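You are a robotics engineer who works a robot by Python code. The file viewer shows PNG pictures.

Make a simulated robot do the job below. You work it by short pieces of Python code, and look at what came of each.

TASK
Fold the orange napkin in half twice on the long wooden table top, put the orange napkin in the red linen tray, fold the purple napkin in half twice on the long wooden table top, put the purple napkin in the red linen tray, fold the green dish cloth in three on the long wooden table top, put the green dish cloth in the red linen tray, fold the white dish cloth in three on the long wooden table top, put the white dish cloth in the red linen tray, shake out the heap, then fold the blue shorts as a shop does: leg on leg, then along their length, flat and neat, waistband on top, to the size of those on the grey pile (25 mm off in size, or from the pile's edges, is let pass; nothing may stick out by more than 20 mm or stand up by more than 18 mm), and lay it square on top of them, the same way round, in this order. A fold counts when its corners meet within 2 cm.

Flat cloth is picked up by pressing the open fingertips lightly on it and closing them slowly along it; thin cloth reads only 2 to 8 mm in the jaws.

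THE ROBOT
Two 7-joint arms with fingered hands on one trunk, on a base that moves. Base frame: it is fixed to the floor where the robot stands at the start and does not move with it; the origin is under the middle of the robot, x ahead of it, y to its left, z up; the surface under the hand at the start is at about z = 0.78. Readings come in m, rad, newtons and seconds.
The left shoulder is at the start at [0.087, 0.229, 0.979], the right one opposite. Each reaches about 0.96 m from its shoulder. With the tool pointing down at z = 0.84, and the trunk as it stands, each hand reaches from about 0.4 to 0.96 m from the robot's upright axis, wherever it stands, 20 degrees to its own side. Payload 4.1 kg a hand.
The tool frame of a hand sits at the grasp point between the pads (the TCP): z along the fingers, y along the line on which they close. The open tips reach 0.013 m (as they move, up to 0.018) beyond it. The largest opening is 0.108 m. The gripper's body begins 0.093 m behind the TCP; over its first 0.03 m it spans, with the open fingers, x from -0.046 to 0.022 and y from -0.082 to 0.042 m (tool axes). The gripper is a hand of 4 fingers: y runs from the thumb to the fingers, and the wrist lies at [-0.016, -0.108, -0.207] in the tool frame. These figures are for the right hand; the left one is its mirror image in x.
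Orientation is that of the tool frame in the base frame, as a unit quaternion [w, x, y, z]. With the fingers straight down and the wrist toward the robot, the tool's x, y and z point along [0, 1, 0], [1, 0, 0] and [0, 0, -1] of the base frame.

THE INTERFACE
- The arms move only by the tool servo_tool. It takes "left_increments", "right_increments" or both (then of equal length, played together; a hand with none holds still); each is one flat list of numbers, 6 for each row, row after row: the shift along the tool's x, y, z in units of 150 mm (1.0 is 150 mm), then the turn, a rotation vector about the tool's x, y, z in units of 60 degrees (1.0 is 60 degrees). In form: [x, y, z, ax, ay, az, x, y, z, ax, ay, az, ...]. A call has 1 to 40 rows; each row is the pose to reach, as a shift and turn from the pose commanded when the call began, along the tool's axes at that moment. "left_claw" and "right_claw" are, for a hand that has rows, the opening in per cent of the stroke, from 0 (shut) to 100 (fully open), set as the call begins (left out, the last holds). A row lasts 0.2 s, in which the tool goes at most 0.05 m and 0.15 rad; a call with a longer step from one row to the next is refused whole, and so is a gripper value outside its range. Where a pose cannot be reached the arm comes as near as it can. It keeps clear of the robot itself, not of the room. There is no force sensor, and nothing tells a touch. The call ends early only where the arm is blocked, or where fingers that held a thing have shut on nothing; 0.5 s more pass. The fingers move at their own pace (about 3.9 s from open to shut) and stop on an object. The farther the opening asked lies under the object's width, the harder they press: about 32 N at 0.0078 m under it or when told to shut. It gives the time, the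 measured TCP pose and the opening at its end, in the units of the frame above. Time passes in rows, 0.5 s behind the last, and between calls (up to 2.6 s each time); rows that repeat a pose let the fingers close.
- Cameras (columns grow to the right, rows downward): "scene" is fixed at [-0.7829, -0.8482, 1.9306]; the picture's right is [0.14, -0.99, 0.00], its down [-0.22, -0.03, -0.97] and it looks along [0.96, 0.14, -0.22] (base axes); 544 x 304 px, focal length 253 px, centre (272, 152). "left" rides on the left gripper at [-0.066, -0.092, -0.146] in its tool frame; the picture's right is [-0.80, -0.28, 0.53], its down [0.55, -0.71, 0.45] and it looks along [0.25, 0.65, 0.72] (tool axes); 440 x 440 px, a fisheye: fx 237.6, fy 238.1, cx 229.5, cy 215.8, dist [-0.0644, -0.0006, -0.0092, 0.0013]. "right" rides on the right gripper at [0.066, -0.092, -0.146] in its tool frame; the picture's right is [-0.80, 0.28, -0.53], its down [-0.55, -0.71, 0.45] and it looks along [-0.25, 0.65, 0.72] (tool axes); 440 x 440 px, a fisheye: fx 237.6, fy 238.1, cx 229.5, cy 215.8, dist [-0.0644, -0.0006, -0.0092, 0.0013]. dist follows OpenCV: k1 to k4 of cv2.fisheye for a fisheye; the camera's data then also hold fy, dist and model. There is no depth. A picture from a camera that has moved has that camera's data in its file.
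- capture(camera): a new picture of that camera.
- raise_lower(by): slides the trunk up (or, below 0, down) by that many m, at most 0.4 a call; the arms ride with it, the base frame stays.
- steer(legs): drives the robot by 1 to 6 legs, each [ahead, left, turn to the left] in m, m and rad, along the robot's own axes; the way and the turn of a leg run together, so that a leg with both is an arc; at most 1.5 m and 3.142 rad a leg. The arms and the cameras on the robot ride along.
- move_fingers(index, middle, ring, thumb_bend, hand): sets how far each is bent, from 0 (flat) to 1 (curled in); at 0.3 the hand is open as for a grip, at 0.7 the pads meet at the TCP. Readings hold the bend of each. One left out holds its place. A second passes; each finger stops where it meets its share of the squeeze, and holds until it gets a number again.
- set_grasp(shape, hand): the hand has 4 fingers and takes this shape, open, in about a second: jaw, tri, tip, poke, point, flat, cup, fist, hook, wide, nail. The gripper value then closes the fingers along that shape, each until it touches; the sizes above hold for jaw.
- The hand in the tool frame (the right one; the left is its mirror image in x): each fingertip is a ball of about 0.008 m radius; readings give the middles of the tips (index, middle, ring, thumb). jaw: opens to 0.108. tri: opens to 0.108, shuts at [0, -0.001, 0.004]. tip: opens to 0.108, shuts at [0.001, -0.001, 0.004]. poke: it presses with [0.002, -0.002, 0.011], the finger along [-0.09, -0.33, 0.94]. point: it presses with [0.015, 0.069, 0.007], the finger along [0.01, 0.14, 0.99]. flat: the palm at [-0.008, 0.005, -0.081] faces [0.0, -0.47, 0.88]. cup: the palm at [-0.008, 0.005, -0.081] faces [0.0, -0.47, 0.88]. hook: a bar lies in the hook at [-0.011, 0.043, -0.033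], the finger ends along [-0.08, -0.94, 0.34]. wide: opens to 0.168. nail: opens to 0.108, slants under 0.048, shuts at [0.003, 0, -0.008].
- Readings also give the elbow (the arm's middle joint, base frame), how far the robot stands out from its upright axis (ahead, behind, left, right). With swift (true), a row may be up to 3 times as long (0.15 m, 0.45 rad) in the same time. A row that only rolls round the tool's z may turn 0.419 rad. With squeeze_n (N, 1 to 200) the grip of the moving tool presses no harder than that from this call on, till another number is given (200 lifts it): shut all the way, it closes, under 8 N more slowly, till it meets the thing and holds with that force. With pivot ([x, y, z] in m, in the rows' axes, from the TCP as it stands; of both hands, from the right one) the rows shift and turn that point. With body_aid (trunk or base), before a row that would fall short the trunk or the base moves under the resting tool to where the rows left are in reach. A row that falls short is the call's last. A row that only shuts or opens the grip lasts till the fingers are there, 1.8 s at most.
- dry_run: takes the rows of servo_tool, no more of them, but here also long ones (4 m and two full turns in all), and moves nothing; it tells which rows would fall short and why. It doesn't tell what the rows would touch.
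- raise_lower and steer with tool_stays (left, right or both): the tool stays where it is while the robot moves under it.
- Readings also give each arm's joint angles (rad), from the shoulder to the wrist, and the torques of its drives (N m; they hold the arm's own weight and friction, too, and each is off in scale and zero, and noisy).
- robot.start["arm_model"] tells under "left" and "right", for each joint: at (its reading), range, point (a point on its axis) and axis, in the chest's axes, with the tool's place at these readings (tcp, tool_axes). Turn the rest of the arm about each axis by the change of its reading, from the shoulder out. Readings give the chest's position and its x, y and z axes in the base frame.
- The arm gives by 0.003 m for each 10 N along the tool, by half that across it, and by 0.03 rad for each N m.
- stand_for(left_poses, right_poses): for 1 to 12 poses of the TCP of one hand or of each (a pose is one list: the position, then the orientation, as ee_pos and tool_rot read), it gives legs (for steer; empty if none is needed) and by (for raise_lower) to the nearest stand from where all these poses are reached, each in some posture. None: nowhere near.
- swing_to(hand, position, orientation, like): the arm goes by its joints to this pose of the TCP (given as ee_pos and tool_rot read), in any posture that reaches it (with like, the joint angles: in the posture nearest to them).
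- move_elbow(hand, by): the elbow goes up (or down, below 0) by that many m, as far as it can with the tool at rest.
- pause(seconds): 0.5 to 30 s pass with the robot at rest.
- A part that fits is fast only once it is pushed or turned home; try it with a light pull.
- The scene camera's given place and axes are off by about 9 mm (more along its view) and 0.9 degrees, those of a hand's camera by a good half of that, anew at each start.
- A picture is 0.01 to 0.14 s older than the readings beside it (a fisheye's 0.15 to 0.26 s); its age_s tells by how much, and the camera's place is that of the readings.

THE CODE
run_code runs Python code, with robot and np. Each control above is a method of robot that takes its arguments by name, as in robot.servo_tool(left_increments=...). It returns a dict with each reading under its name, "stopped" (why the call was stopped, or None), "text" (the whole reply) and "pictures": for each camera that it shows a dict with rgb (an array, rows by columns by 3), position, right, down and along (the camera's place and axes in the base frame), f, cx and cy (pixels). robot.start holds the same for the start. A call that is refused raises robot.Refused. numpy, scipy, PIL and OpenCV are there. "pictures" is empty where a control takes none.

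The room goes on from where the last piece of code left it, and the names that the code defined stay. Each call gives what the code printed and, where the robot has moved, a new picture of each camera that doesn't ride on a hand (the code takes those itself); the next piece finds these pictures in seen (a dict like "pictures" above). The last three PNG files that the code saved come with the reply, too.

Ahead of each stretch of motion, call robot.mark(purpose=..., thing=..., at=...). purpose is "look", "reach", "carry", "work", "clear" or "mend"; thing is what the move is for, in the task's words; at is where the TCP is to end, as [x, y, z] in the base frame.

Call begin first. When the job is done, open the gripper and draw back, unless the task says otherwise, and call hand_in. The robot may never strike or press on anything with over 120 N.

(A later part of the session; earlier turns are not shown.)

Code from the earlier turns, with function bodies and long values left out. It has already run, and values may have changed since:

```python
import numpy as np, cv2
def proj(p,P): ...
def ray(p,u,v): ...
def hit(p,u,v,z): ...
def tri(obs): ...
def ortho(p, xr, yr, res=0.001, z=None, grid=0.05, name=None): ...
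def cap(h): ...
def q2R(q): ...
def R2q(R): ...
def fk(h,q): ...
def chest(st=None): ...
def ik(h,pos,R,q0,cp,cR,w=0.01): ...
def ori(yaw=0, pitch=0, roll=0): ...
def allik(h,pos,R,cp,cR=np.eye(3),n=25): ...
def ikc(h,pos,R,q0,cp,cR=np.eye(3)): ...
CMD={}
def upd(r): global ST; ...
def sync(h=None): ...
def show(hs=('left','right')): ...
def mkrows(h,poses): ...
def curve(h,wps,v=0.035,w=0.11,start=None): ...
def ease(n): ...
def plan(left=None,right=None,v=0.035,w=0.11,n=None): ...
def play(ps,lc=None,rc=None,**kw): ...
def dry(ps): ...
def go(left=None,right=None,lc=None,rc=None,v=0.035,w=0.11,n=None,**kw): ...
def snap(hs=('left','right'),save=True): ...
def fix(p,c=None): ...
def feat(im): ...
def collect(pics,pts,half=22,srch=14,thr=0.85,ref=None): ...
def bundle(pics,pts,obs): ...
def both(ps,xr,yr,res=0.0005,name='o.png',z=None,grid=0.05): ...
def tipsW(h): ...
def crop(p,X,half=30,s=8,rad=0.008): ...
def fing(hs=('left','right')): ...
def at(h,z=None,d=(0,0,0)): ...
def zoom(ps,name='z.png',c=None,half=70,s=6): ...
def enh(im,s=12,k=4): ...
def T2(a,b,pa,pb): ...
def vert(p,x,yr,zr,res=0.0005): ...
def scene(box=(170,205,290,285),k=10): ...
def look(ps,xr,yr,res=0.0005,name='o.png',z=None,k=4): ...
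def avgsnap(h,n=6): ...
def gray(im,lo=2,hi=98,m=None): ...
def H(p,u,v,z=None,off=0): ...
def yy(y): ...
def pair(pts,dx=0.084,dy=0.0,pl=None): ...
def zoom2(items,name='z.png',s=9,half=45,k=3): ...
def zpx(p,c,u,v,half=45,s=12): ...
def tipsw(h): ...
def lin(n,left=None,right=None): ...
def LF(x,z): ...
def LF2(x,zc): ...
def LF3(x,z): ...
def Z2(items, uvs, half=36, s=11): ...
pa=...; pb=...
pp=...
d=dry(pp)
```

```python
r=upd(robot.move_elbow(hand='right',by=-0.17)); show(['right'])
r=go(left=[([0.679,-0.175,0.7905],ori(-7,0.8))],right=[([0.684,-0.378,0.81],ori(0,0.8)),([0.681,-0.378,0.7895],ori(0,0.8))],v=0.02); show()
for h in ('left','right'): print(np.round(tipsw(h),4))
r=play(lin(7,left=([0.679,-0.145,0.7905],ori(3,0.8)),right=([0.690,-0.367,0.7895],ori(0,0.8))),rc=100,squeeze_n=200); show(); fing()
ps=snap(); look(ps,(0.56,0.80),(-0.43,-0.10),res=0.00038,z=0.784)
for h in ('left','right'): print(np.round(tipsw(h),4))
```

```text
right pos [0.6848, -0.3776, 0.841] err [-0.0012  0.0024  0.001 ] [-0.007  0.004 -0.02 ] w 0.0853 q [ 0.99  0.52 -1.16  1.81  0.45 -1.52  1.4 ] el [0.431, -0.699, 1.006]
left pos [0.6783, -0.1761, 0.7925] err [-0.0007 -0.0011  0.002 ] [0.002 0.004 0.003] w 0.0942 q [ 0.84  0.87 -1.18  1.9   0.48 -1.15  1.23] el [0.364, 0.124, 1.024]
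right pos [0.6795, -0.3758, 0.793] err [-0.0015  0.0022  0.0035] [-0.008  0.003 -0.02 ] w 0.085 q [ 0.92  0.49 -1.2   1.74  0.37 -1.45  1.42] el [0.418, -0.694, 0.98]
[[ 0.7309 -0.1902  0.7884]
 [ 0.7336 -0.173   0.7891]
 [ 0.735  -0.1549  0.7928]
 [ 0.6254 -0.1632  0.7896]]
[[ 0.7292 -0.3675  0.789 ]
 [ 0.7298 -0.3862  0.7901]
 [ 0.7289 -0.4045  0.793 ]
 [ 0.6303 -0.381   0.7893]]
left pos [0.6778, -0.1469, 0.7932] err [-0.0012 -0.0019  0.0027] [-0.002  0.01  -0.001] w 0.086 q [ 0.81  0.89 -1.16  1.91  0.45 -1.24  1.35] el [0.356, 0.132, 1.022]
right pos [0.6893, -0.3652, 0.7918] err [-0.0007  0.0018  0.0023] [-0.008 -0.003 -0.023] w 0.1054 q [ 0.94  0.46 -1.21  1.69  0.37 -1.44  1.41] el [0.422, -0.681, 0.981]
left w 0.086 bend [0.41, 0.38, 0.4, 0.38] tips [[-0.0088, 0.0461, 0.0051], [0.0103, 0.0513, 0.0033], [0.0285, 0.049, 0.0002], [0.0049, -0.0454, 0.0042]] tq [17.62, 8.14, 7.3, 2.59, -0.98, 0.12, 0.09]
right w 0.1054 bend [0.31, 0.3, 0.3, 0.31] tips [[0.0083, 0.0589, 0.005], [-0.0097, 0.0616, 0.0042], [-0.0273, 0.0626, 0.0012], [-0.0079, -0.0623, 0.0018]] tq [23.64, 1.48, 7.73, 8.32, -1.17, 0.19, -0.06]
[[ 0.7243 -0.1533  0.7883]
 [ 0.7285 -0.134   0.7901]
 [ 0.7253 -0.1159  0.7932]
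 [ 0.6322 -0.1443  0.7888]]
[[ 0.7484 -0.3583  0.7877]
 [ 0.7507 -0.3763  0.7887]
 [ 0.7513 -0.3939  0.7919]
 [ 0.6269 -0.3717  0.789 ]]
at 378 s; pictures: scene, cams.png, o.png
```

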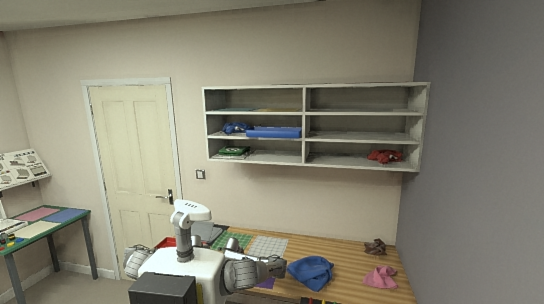

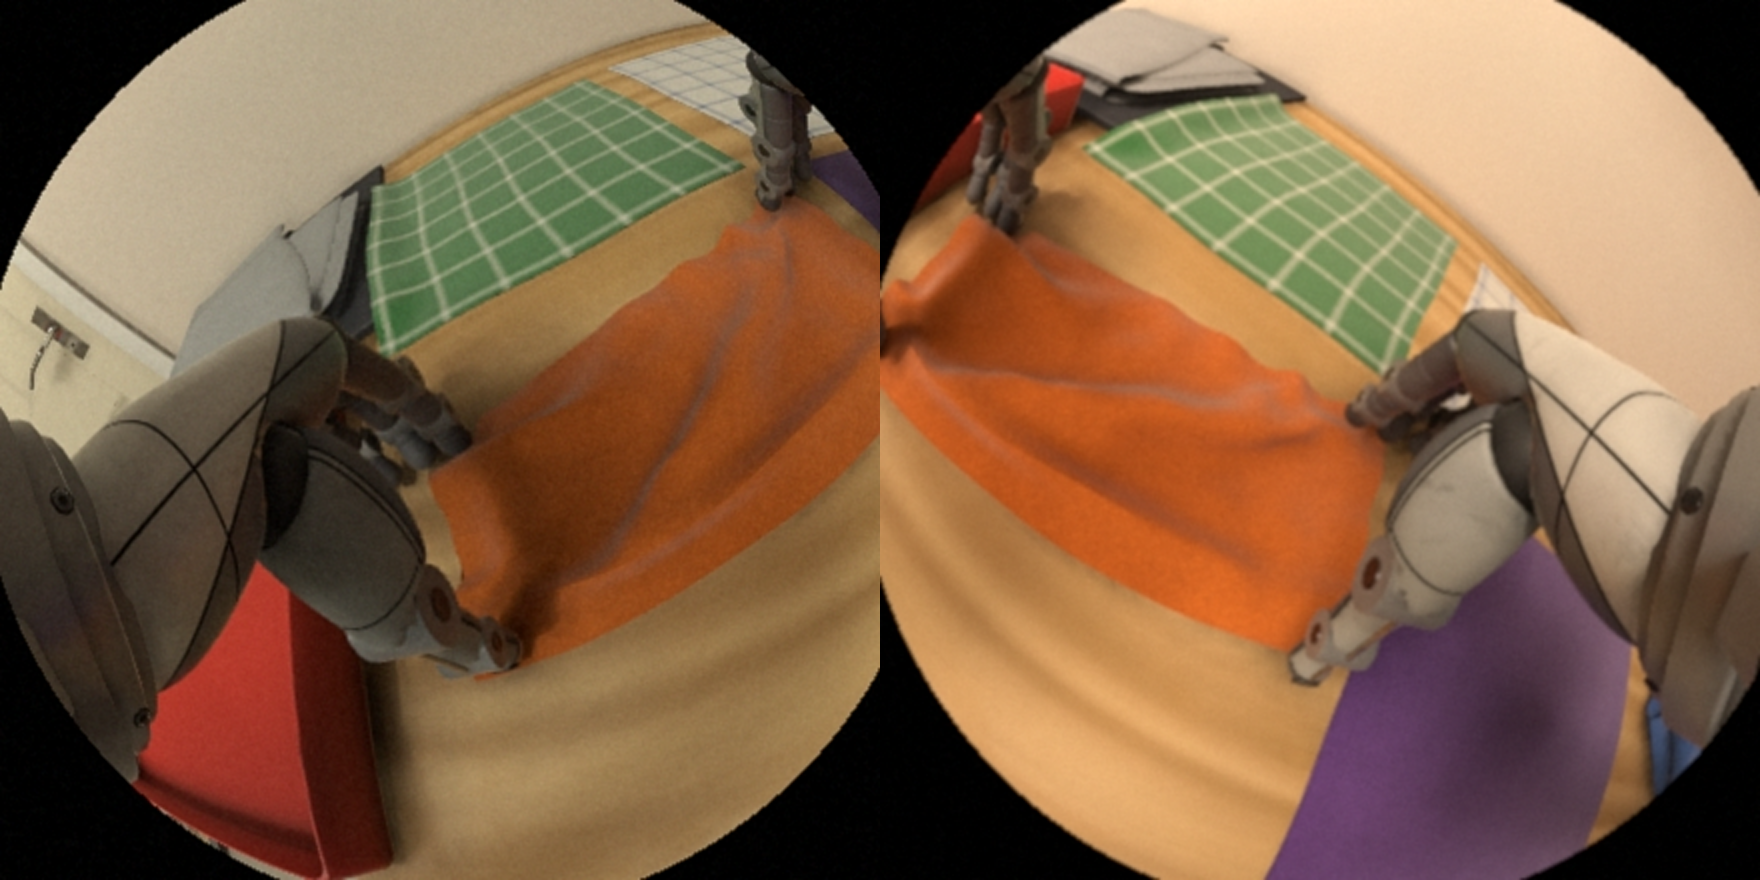

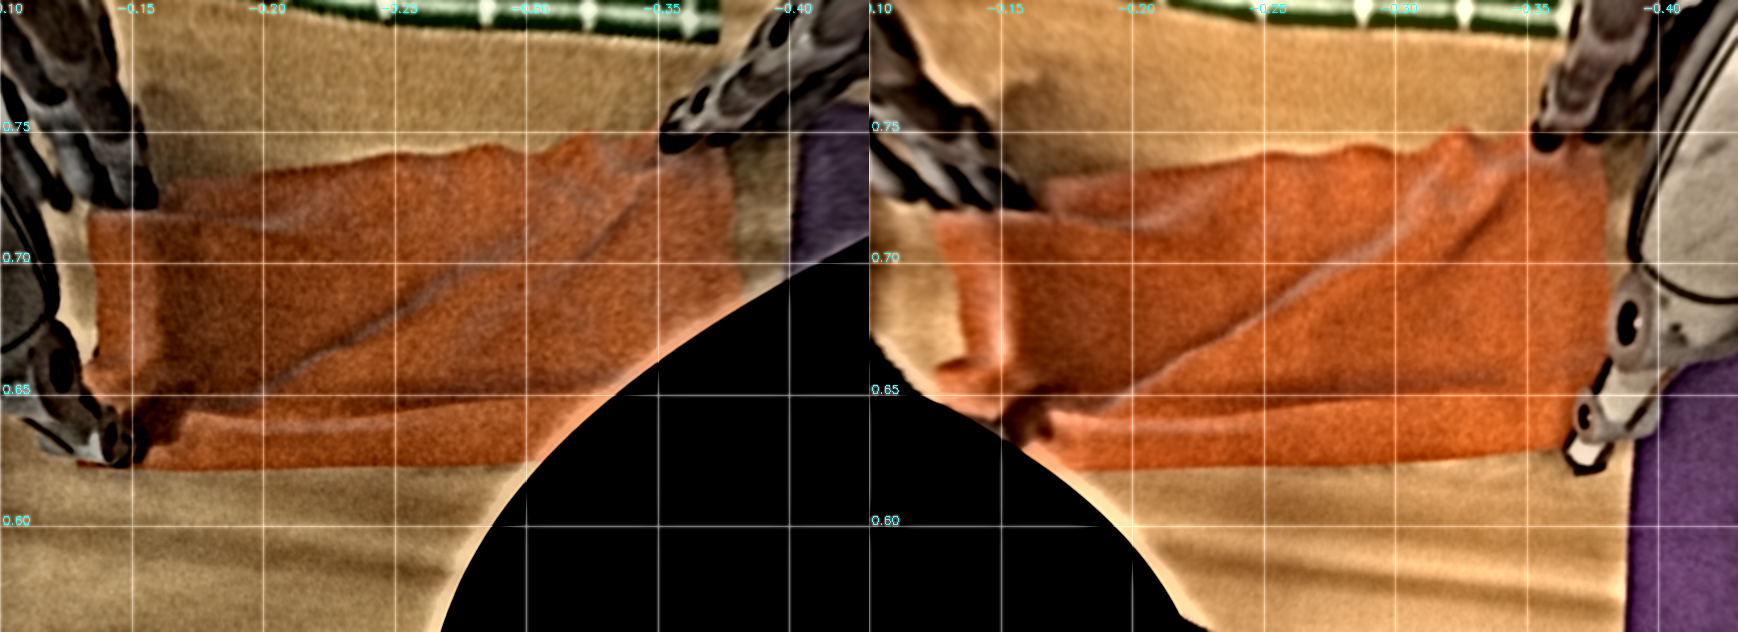

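```python
pl_=lin(5,left=at('left',0.7905,(0.003,0,0)))['left']; pe=pl_[-1]; pl_+=[(pe[0]+[0,0,dz],pe[1]) for dz in (0.006,0.018,0.03)]
pe=CMD['right']; pr_=[pe]*5+[(pe[0]+[0,0,dz],pe[1]) for dz in (0.006,0.018,0.03)]
r=play({'left':pl_,'right':pr_},lc=100)
r=go(left=[([0.635,-0.155,0.835],ori(-5,0.8))],right=[([0.64,-0.35,0.835],ori(5,0.8))],lc=24,rc=24,n=12); show(); fing()
ps=snap(); pa=avgsnap('left'); pb=avgsnap('right'); look([pa,pb],(0.56,0.80),(-0.43,-0.10),res=0.00038,z=0.784)
```

```text
left pos [0.6347, -0.1559, 0.8354] err [-0.0003 -0.0009  0.0004] [-0.004  0.001  0.007] w 0.0241 q [ 0.82  0.99 -1.14  2.12  0.5  -1.26  1.31] el [0.342, 0.159, 1.047]
right pos [0.6398, -0.3467, 0.8361] err [-0.0002  0.0033  0.0011] [-0.008  0.001 -0.028] w 0.0272 q [ 0.96  0.49 -1.2   1.91  0.41 -1.57  1.42] el [0.427, -0.69, 0.992]
left w 0.0241 bend [0.61, 0.6, 0.6, 0.61] tips [[-0.0092, 0.0198, 0.005], [0.0101, 0.0213, 0.0036], [0.0275, 0.0224, 0.0009], [0.0011, -0.0216, 0.0025]] tq [19.75, 8.07, 8.86, 4.01, -1.43, 0.34, 0.12]
right w 0.0272 bend [0.6, 0.6, 0.6, 0.6] tips [[0.0084, 0.0214, 0.0039], [-0.0099, 0.021, 0.0037], [-0.0278, 0.0213, 0.0009], [-0.0008, -0.0207, 0.003]] tq [25.42, 2.55, 9.97, 8.85, -2.26, 0.03, -0.12]
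at 384 s; pictures: scene, cams.png, o.png
```

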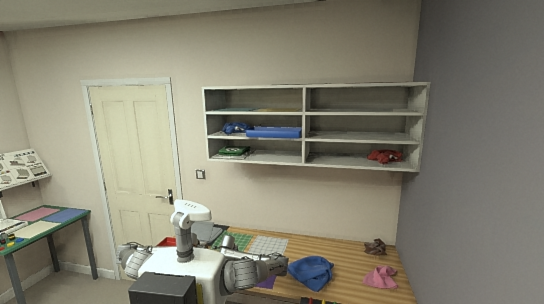

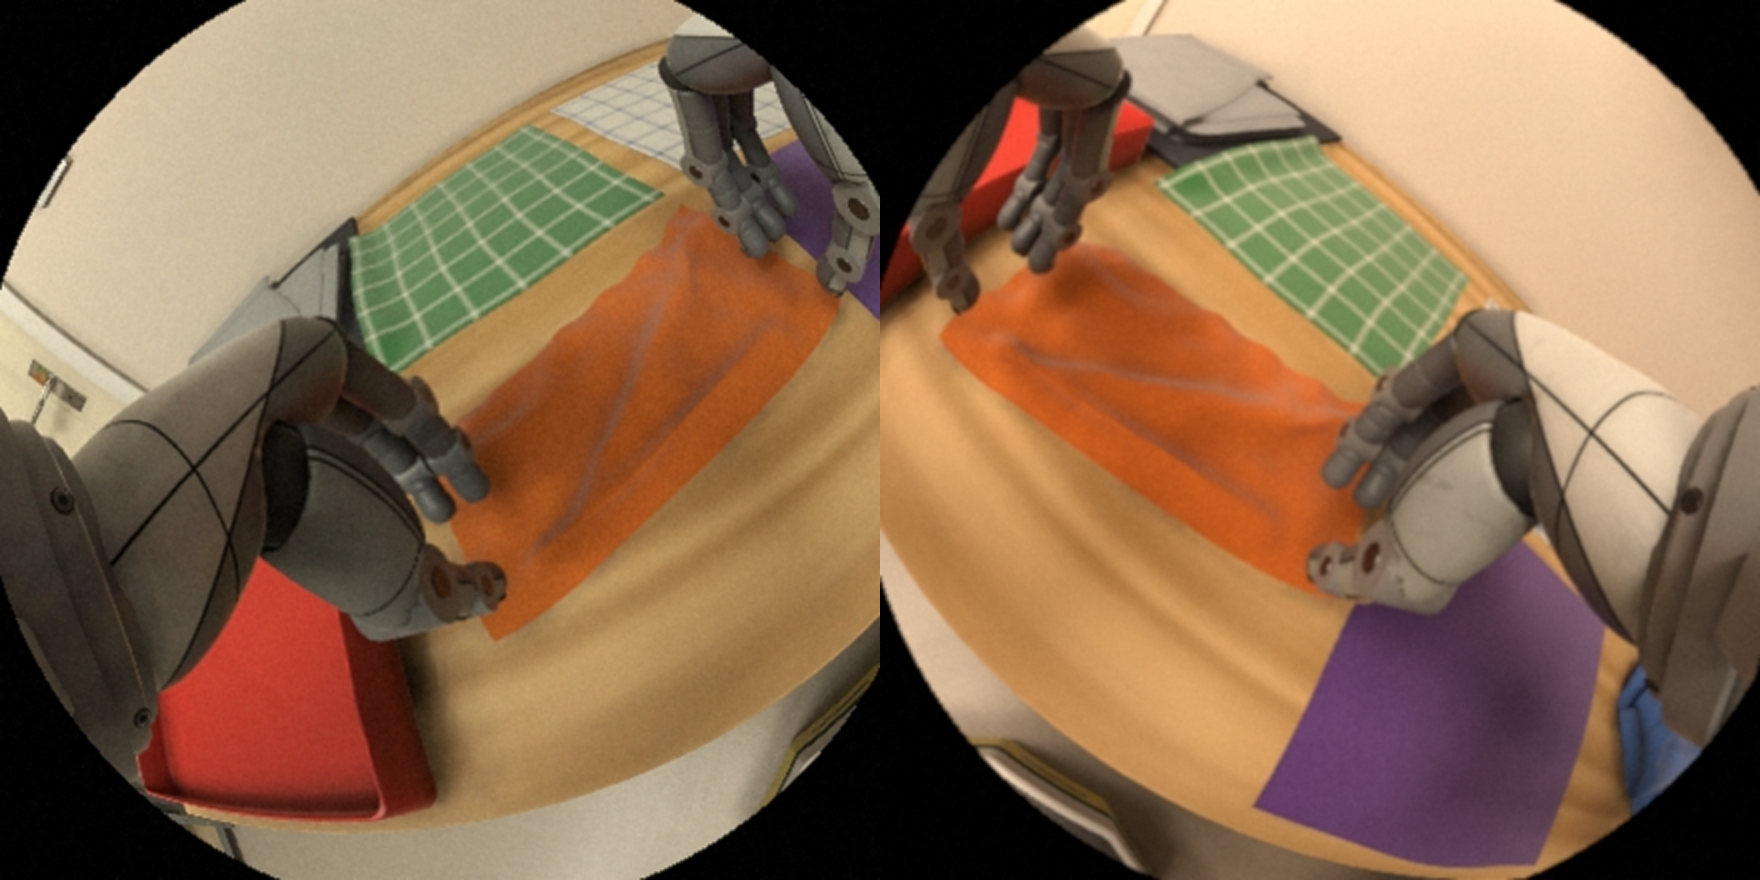

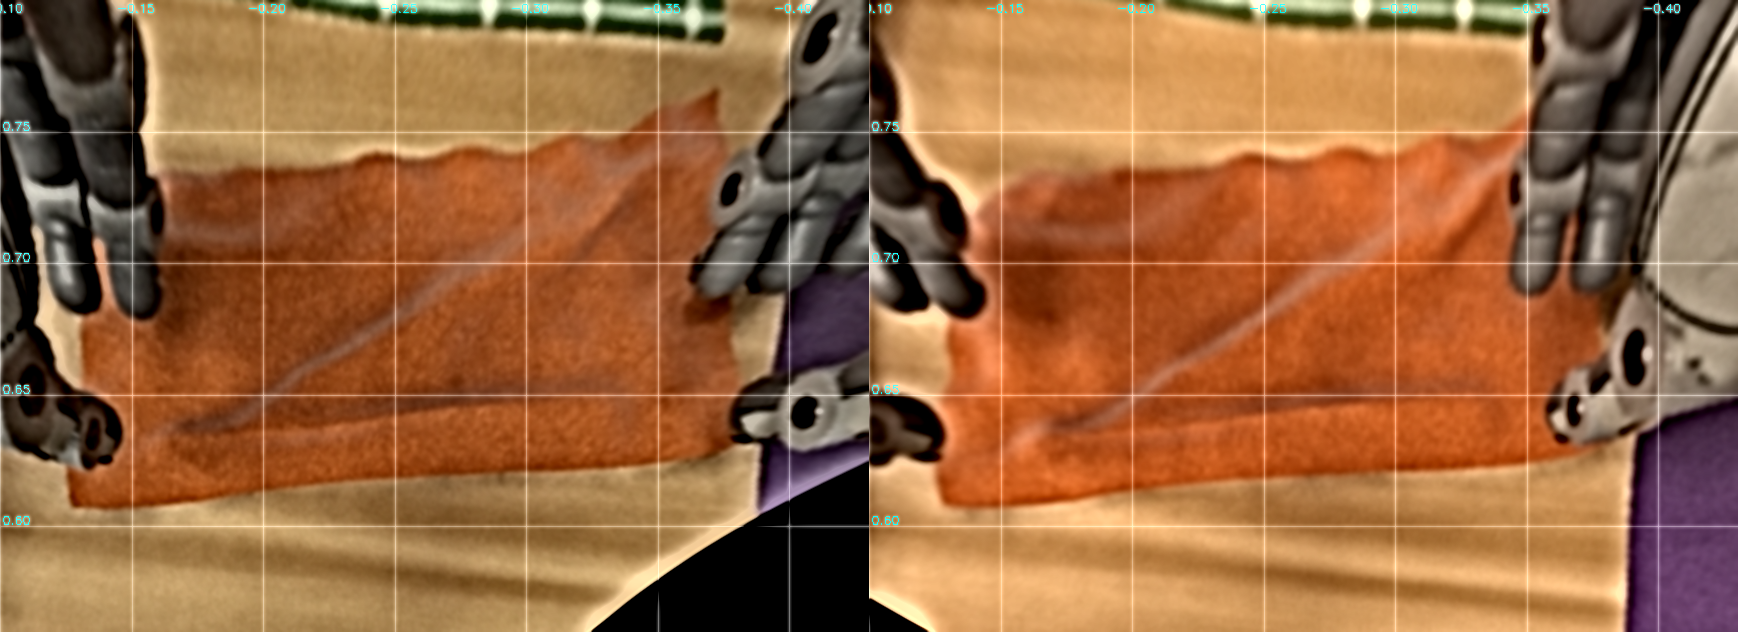

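```python
robot.mark(purpose='mend',thing='orange napkin',at=[0.76,-0.345,0.84])
pp=plan(left=[([0.70,-0.19,0.86],ori(-45,0)),([0.755,-0.27,0.86],ori(-85,-5)),([0.765,-0.335,0.845],ori(-90,-8))],right=[([0.615,-0.355,0.835],ori(3,0.8))],w=0.12)
d=dry(pp)
if d['text'].startswith('every'):
    r=play(pp,lc=36); show()
    ps=snap(); pa=avgsnap('left'); pb=avgsnap('right'); look([pa,pb],(0.58,0.80),(-0.43,-0.10),res=0.00038,z=0.783)
    it=[(pa,(0.735,-0.375,0.783)),(pb,(0.735,-0.15,0.785))]; zoom2(it,half=40,s=10,k=5)
```

```text
every row is in reach
left fingertips at the last pose, as now bent (base frame): [[0.757, -0.354, 0.838], [0.776, -0.355, 0.838], [0.794, -0.356, 0.841], [0.766, -0.314, 0.845]]
right fingertips at the last pose, as now bent (base frame): [[0.635, -0.342, 0.832], [0.636, -0.36, 0.832], [0.636, -0.378, 0.836], [0.594, -0.353, 0.833]]
left pos [0.766, -0.3353, 0.8445] err [ 0.001  -0.0003 -0.0005] [0.003 0.006 0.006] w 0.0364 q [ 1.34  0.42 -1.2   1.    1.76 -1.15 -0.84] el [0.487, -0.081, 1.119]
right pos [0.6147, -0.3522, 0.8359] err [-0.0003  0.0028  0.0009] [-0.009  0.005 -0.024] w 0.0272 q [ 0.93  0.49 -1.2   1.99  0.38 -1.65  1.47] el [0.419, -0.694, 0.983]
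at 388 s; pictures: scene, cams.png, o.png, z.png
```

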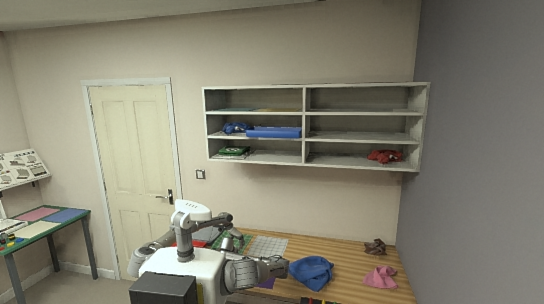

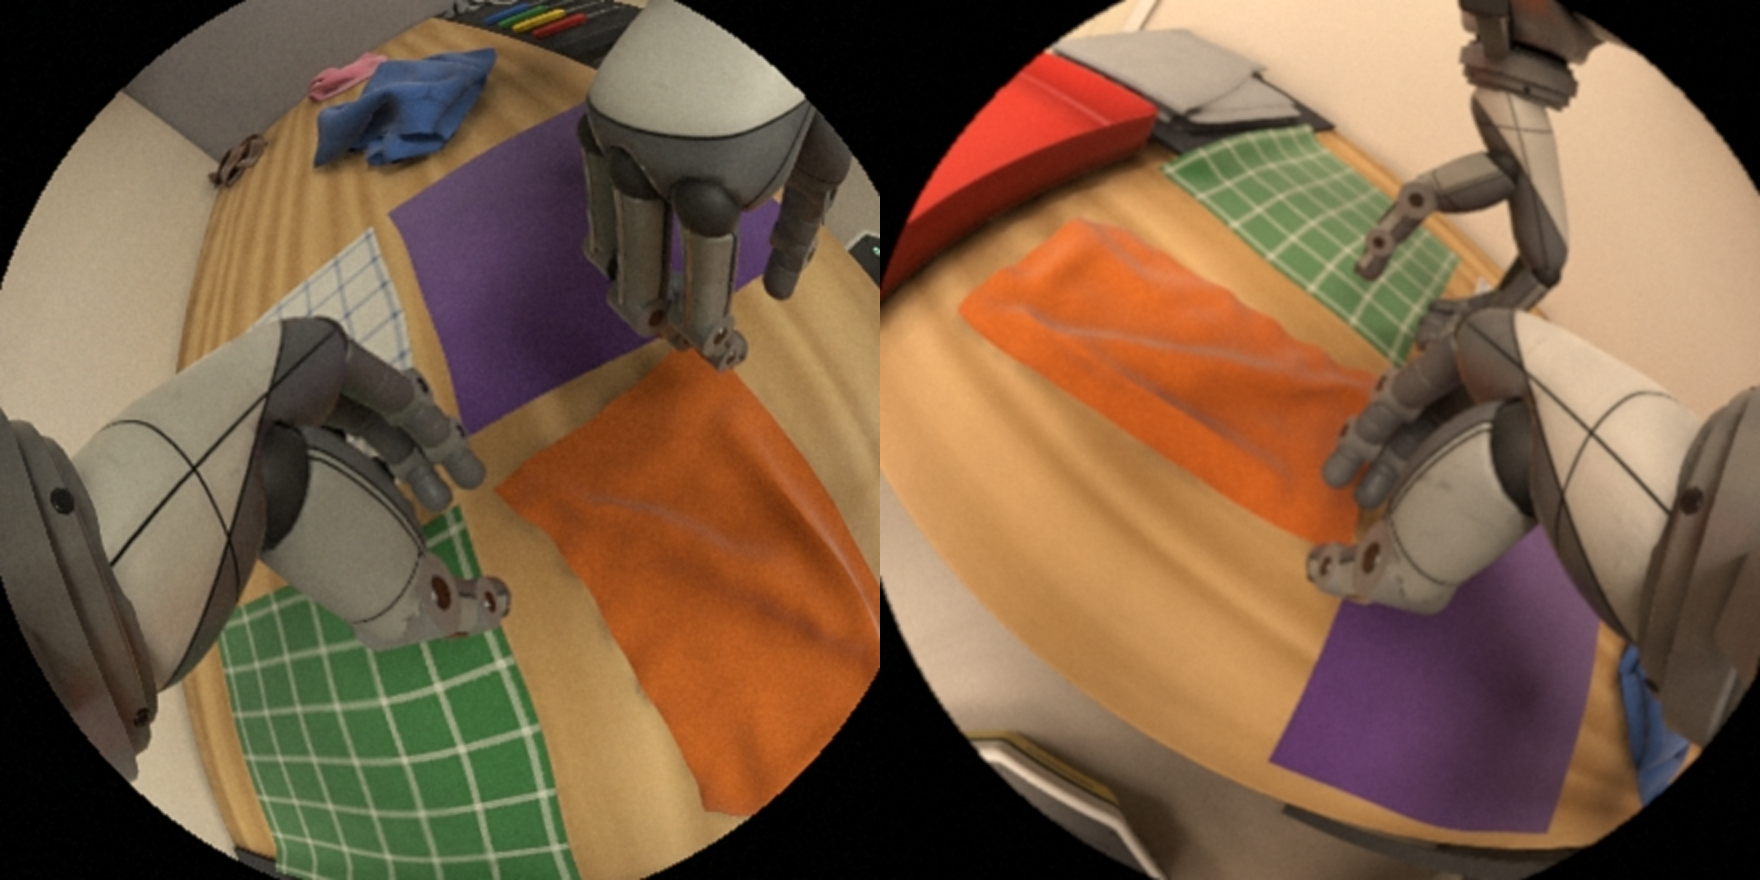

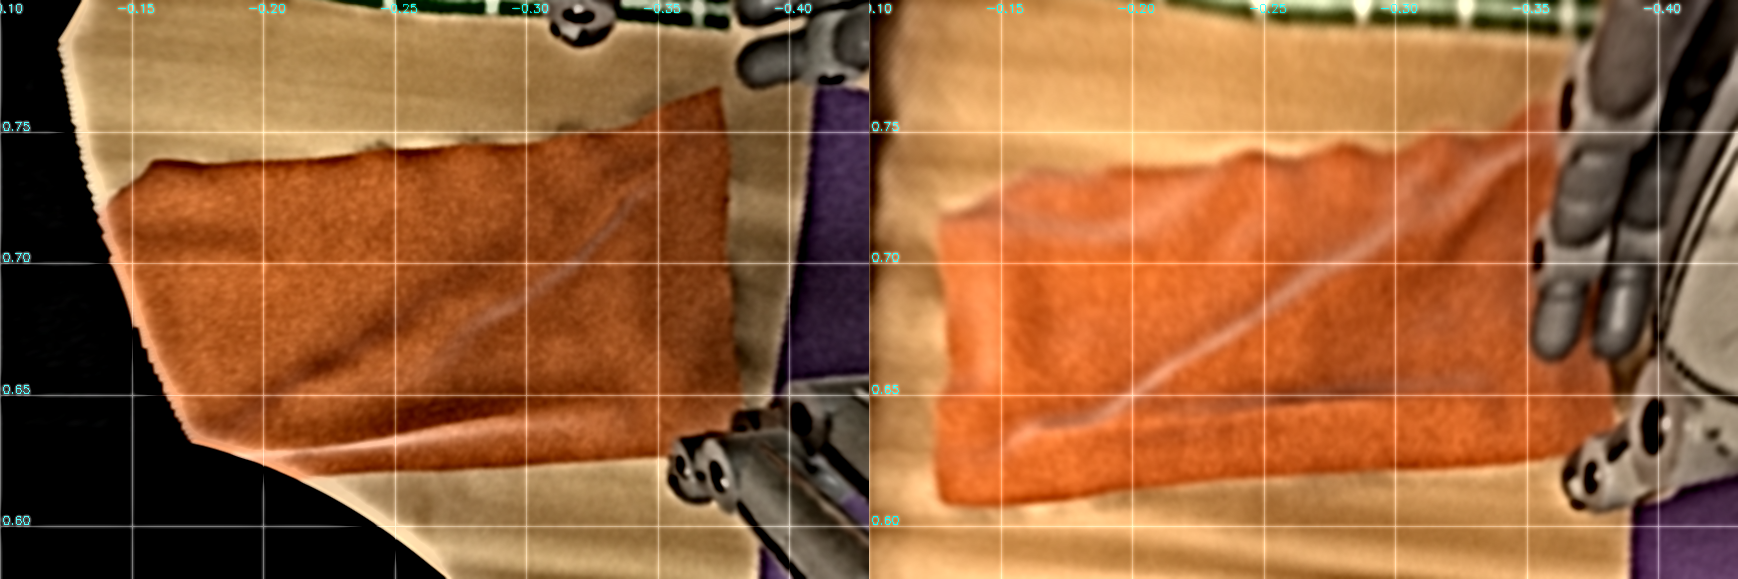

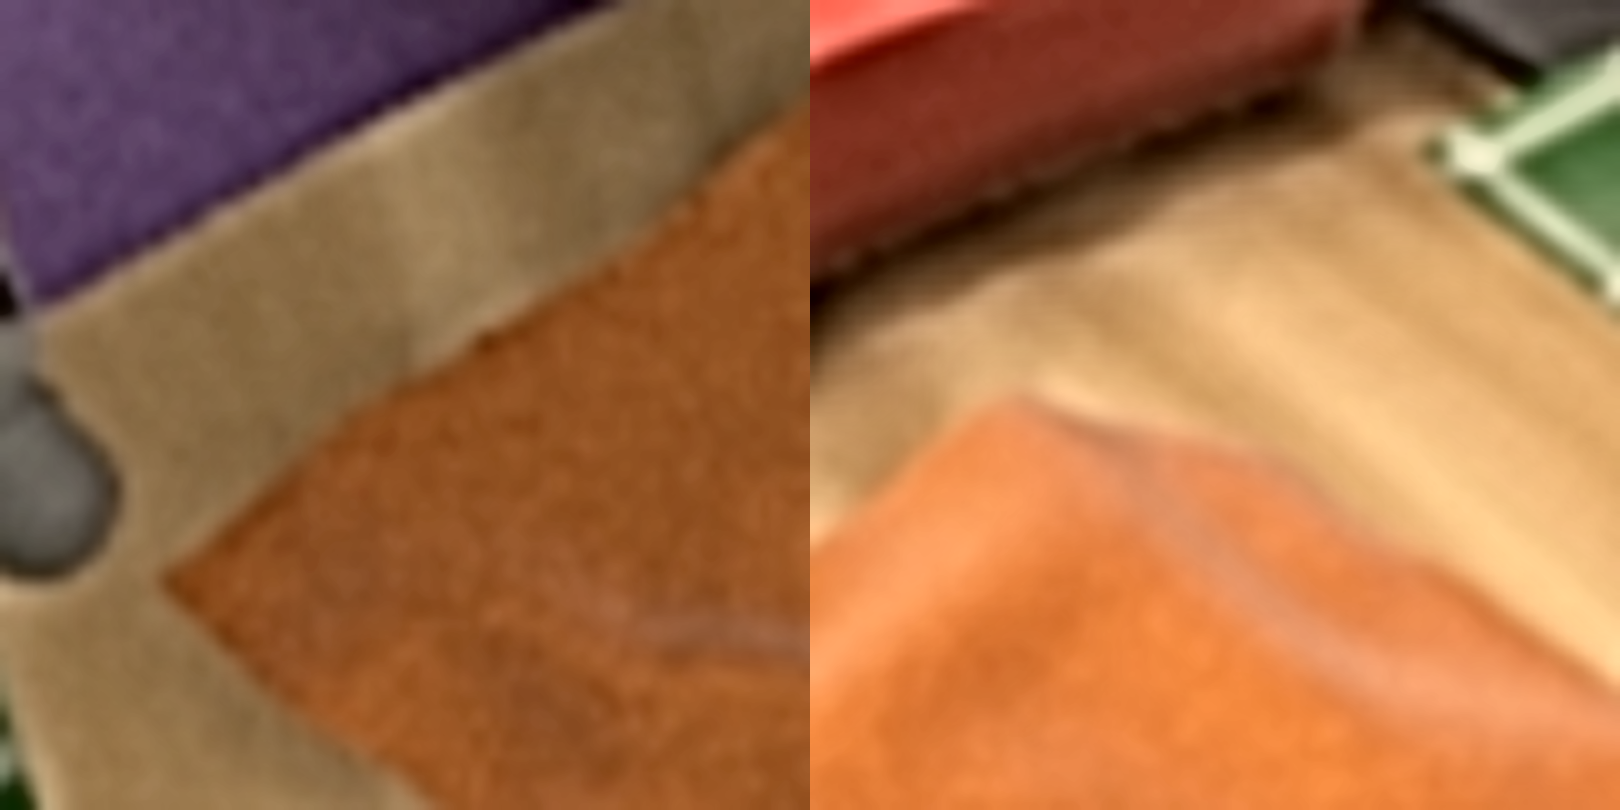

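```python
robot.mark(purpose='mend',thing='orange napkin',at=[0.745,-0.36,0.794])
def tcp_for(tip_local,R,tip_world): return np.array(tip_world,float)-R.apply(np.array(tip_local,float))
Rl=ori(-104,11); Rr=ori(0,-1)
thL=[0.001,-0.0195,0.003]
pL=tcp_for(thL,Rl,[0.750,-0.363,0.7865]); pR=tcp_for([0.0087,0.035,0.004],Rr,[0.666,-0.3695,0.7875])
print(pL,pR)
pp=plan(left=[(pL+[0.003,0.004,0.022],Rl),(pL,Rl)],right=[(pR+[0,0,0.02],Rr),(pR,Rr)],v=0.015)
d=dry(pp)
if d['text'].startswith('every'):
    r=play(pp,lc=22,rc=50); show()
    for h in ('left','right'): print(np.round(tipsw(h),4))
    r=go(left=[at('left',d=(-0.002,0.022,0))],n=5); show(['left']); print(np.round(tipsw('left'),4))
    ps=snap(); pa=avgsnap('left'); pb=avgsnap('right')
    it=[(pa,(0.725,-0.368,0.783)),(pb,(0.70,-0.36,0.785))]; zoom2(it,half=40,s=10,k=5)
```

```text
[ 0.7445 -0.3808  0.7932] [ 0.6311 -0.3782  0.7921]
every row is in reach
left fingertips at the last pose, as now bent (base frame): [[0.73, -0.405, 0.794], [0.748, -0.41, 0.793], [0.766, -0.414, 0.797], [0.753, -0.355, 0.785]]
right fingertips at the last pose, as now bent (base frame): [[0.651, -0.367, 0.789], [0.65, -0.385, 0.789], [0.65, -0.403, 0.792], [0.609, -0.375, 0.791]]
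left pos [0.7481, -0.3809, 0.7967] err [ 0.0036 -0.0001  0.0035] [0.    0.001 0.006] w 0.0235 q [ 1.29  0.17 -0.92  0.46  1.94 -1.32 -1.5 ] el [0.477, -0.161, 1.082]
right pos [0.6296, -0.3758, 0.7944] err [-0.0015  0.0024  0.0023] [-0.01   0.001 -0.023] w 0.0541 q [ 0.88  0.51 -1.22  1.9   0.36 -1.56  1.47] el [0.407, -0.706, 0.972]
[[ 0.7353 -0.398   0.7954]
 [ 0.7537 -0.403   0.7963]
 [ 0.7717 -0.407   0.7995]
 [ 0.7534 -0.3623  0.7905]]
[[ 0.6646 -0.3691  0.7896]
 [ 0.664  -0.3865  0.7898]
 [ 0.6644 -0.4051  0.7934]
 [ 0.594  -0.3779  0.7911]]
left pos [0.7439, -0.3619, 0.7962] err [ 0.0014 -0.0031  0.003 ] [-0.001  0.003  0.   ] w 0.0214 q [ 1.25  0.28 -1.    0.64  2.01 -1.28 -1.44] el [0.478, -0.119, 1.074]
[[ 0.731  -0.3789  0.795 ]
 [ 0.7493 -0.384   0.7959]
 [ 0.7674 -0.3882  0.799 ]
 [ 0.747  -0.3465  0.7905]]
at 392 s; pictures: scene, cams.png, z.png
```

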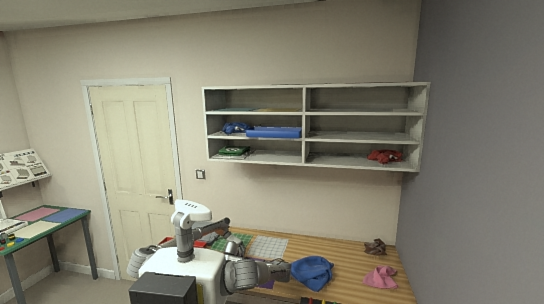

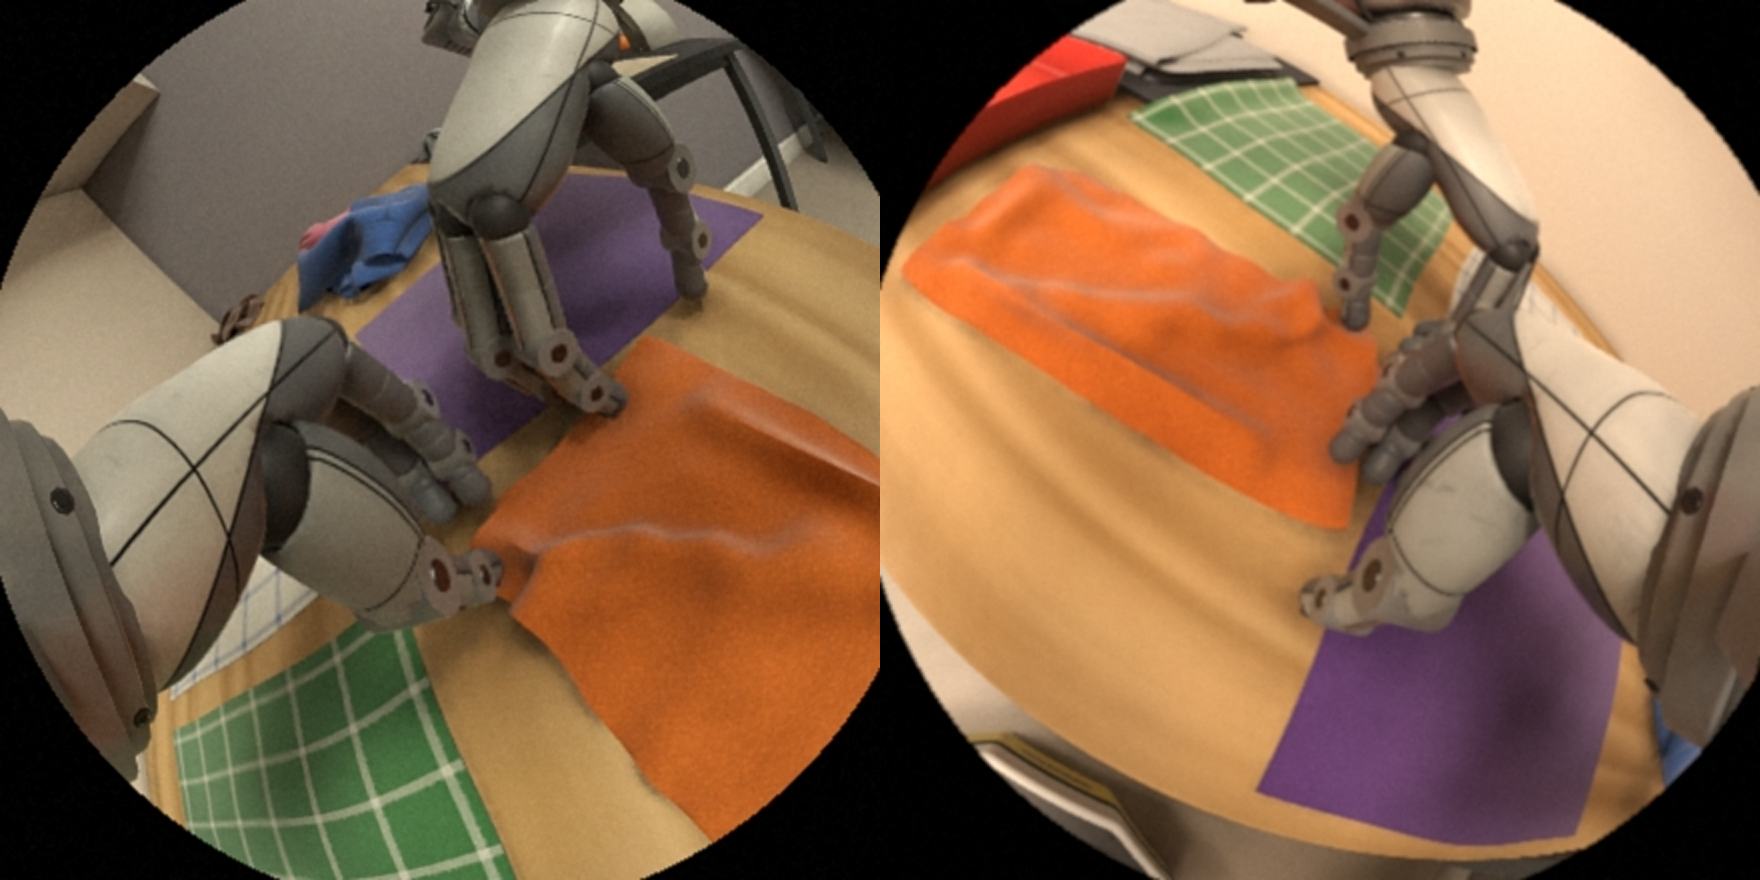

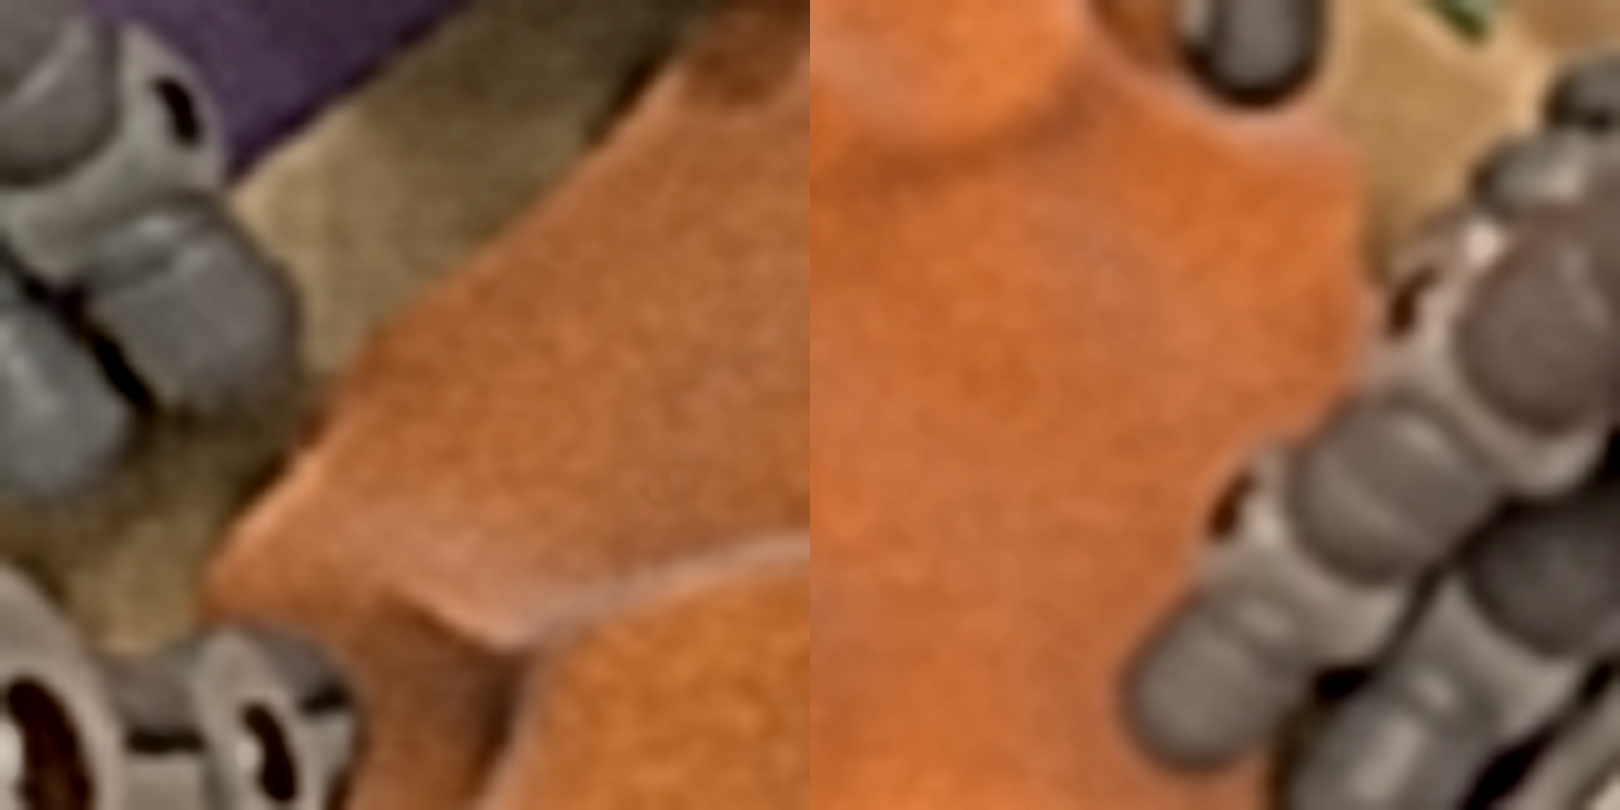

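```python
r=go(left=[at('left',d=(0.002,0.016,0))],n=4); show(['left']); print(np.round(tipsw('left'),4))
ps=snap(); pa=avgsnap('left'); pb=avgsnap('right')
it=[(pa,(0.725,-0.36,0.783)),(pb,(0.72,-0.35,0.785))]; zoom2(it,half=40,s=10,k=5)
look([pa,pb],(0.60,0.80),(-0.42,-0.22),res=0.00025,z=0.783)
```

```text
left pos [0.7463, -0.3459, 0.7974] err [ 0.0018 -0.0031  0.0042] [-0.002  0.001  0.003] w 0.0248 q [ 1.24  0.3  -0.99  0.64  2.01 -1.3  -1.46] el [0.478, -0.11, 1.074]
[[ 0.7334 -0.3629  0.7962]
 [ 0.7518 -0.368   0.7971]
 [ 0.7698 -0.3721  0.8003]
 [ 0.7529 -0.3264  0.7902]]
at 393 s; pictures: scene, cams.png, z.png, o.png
```

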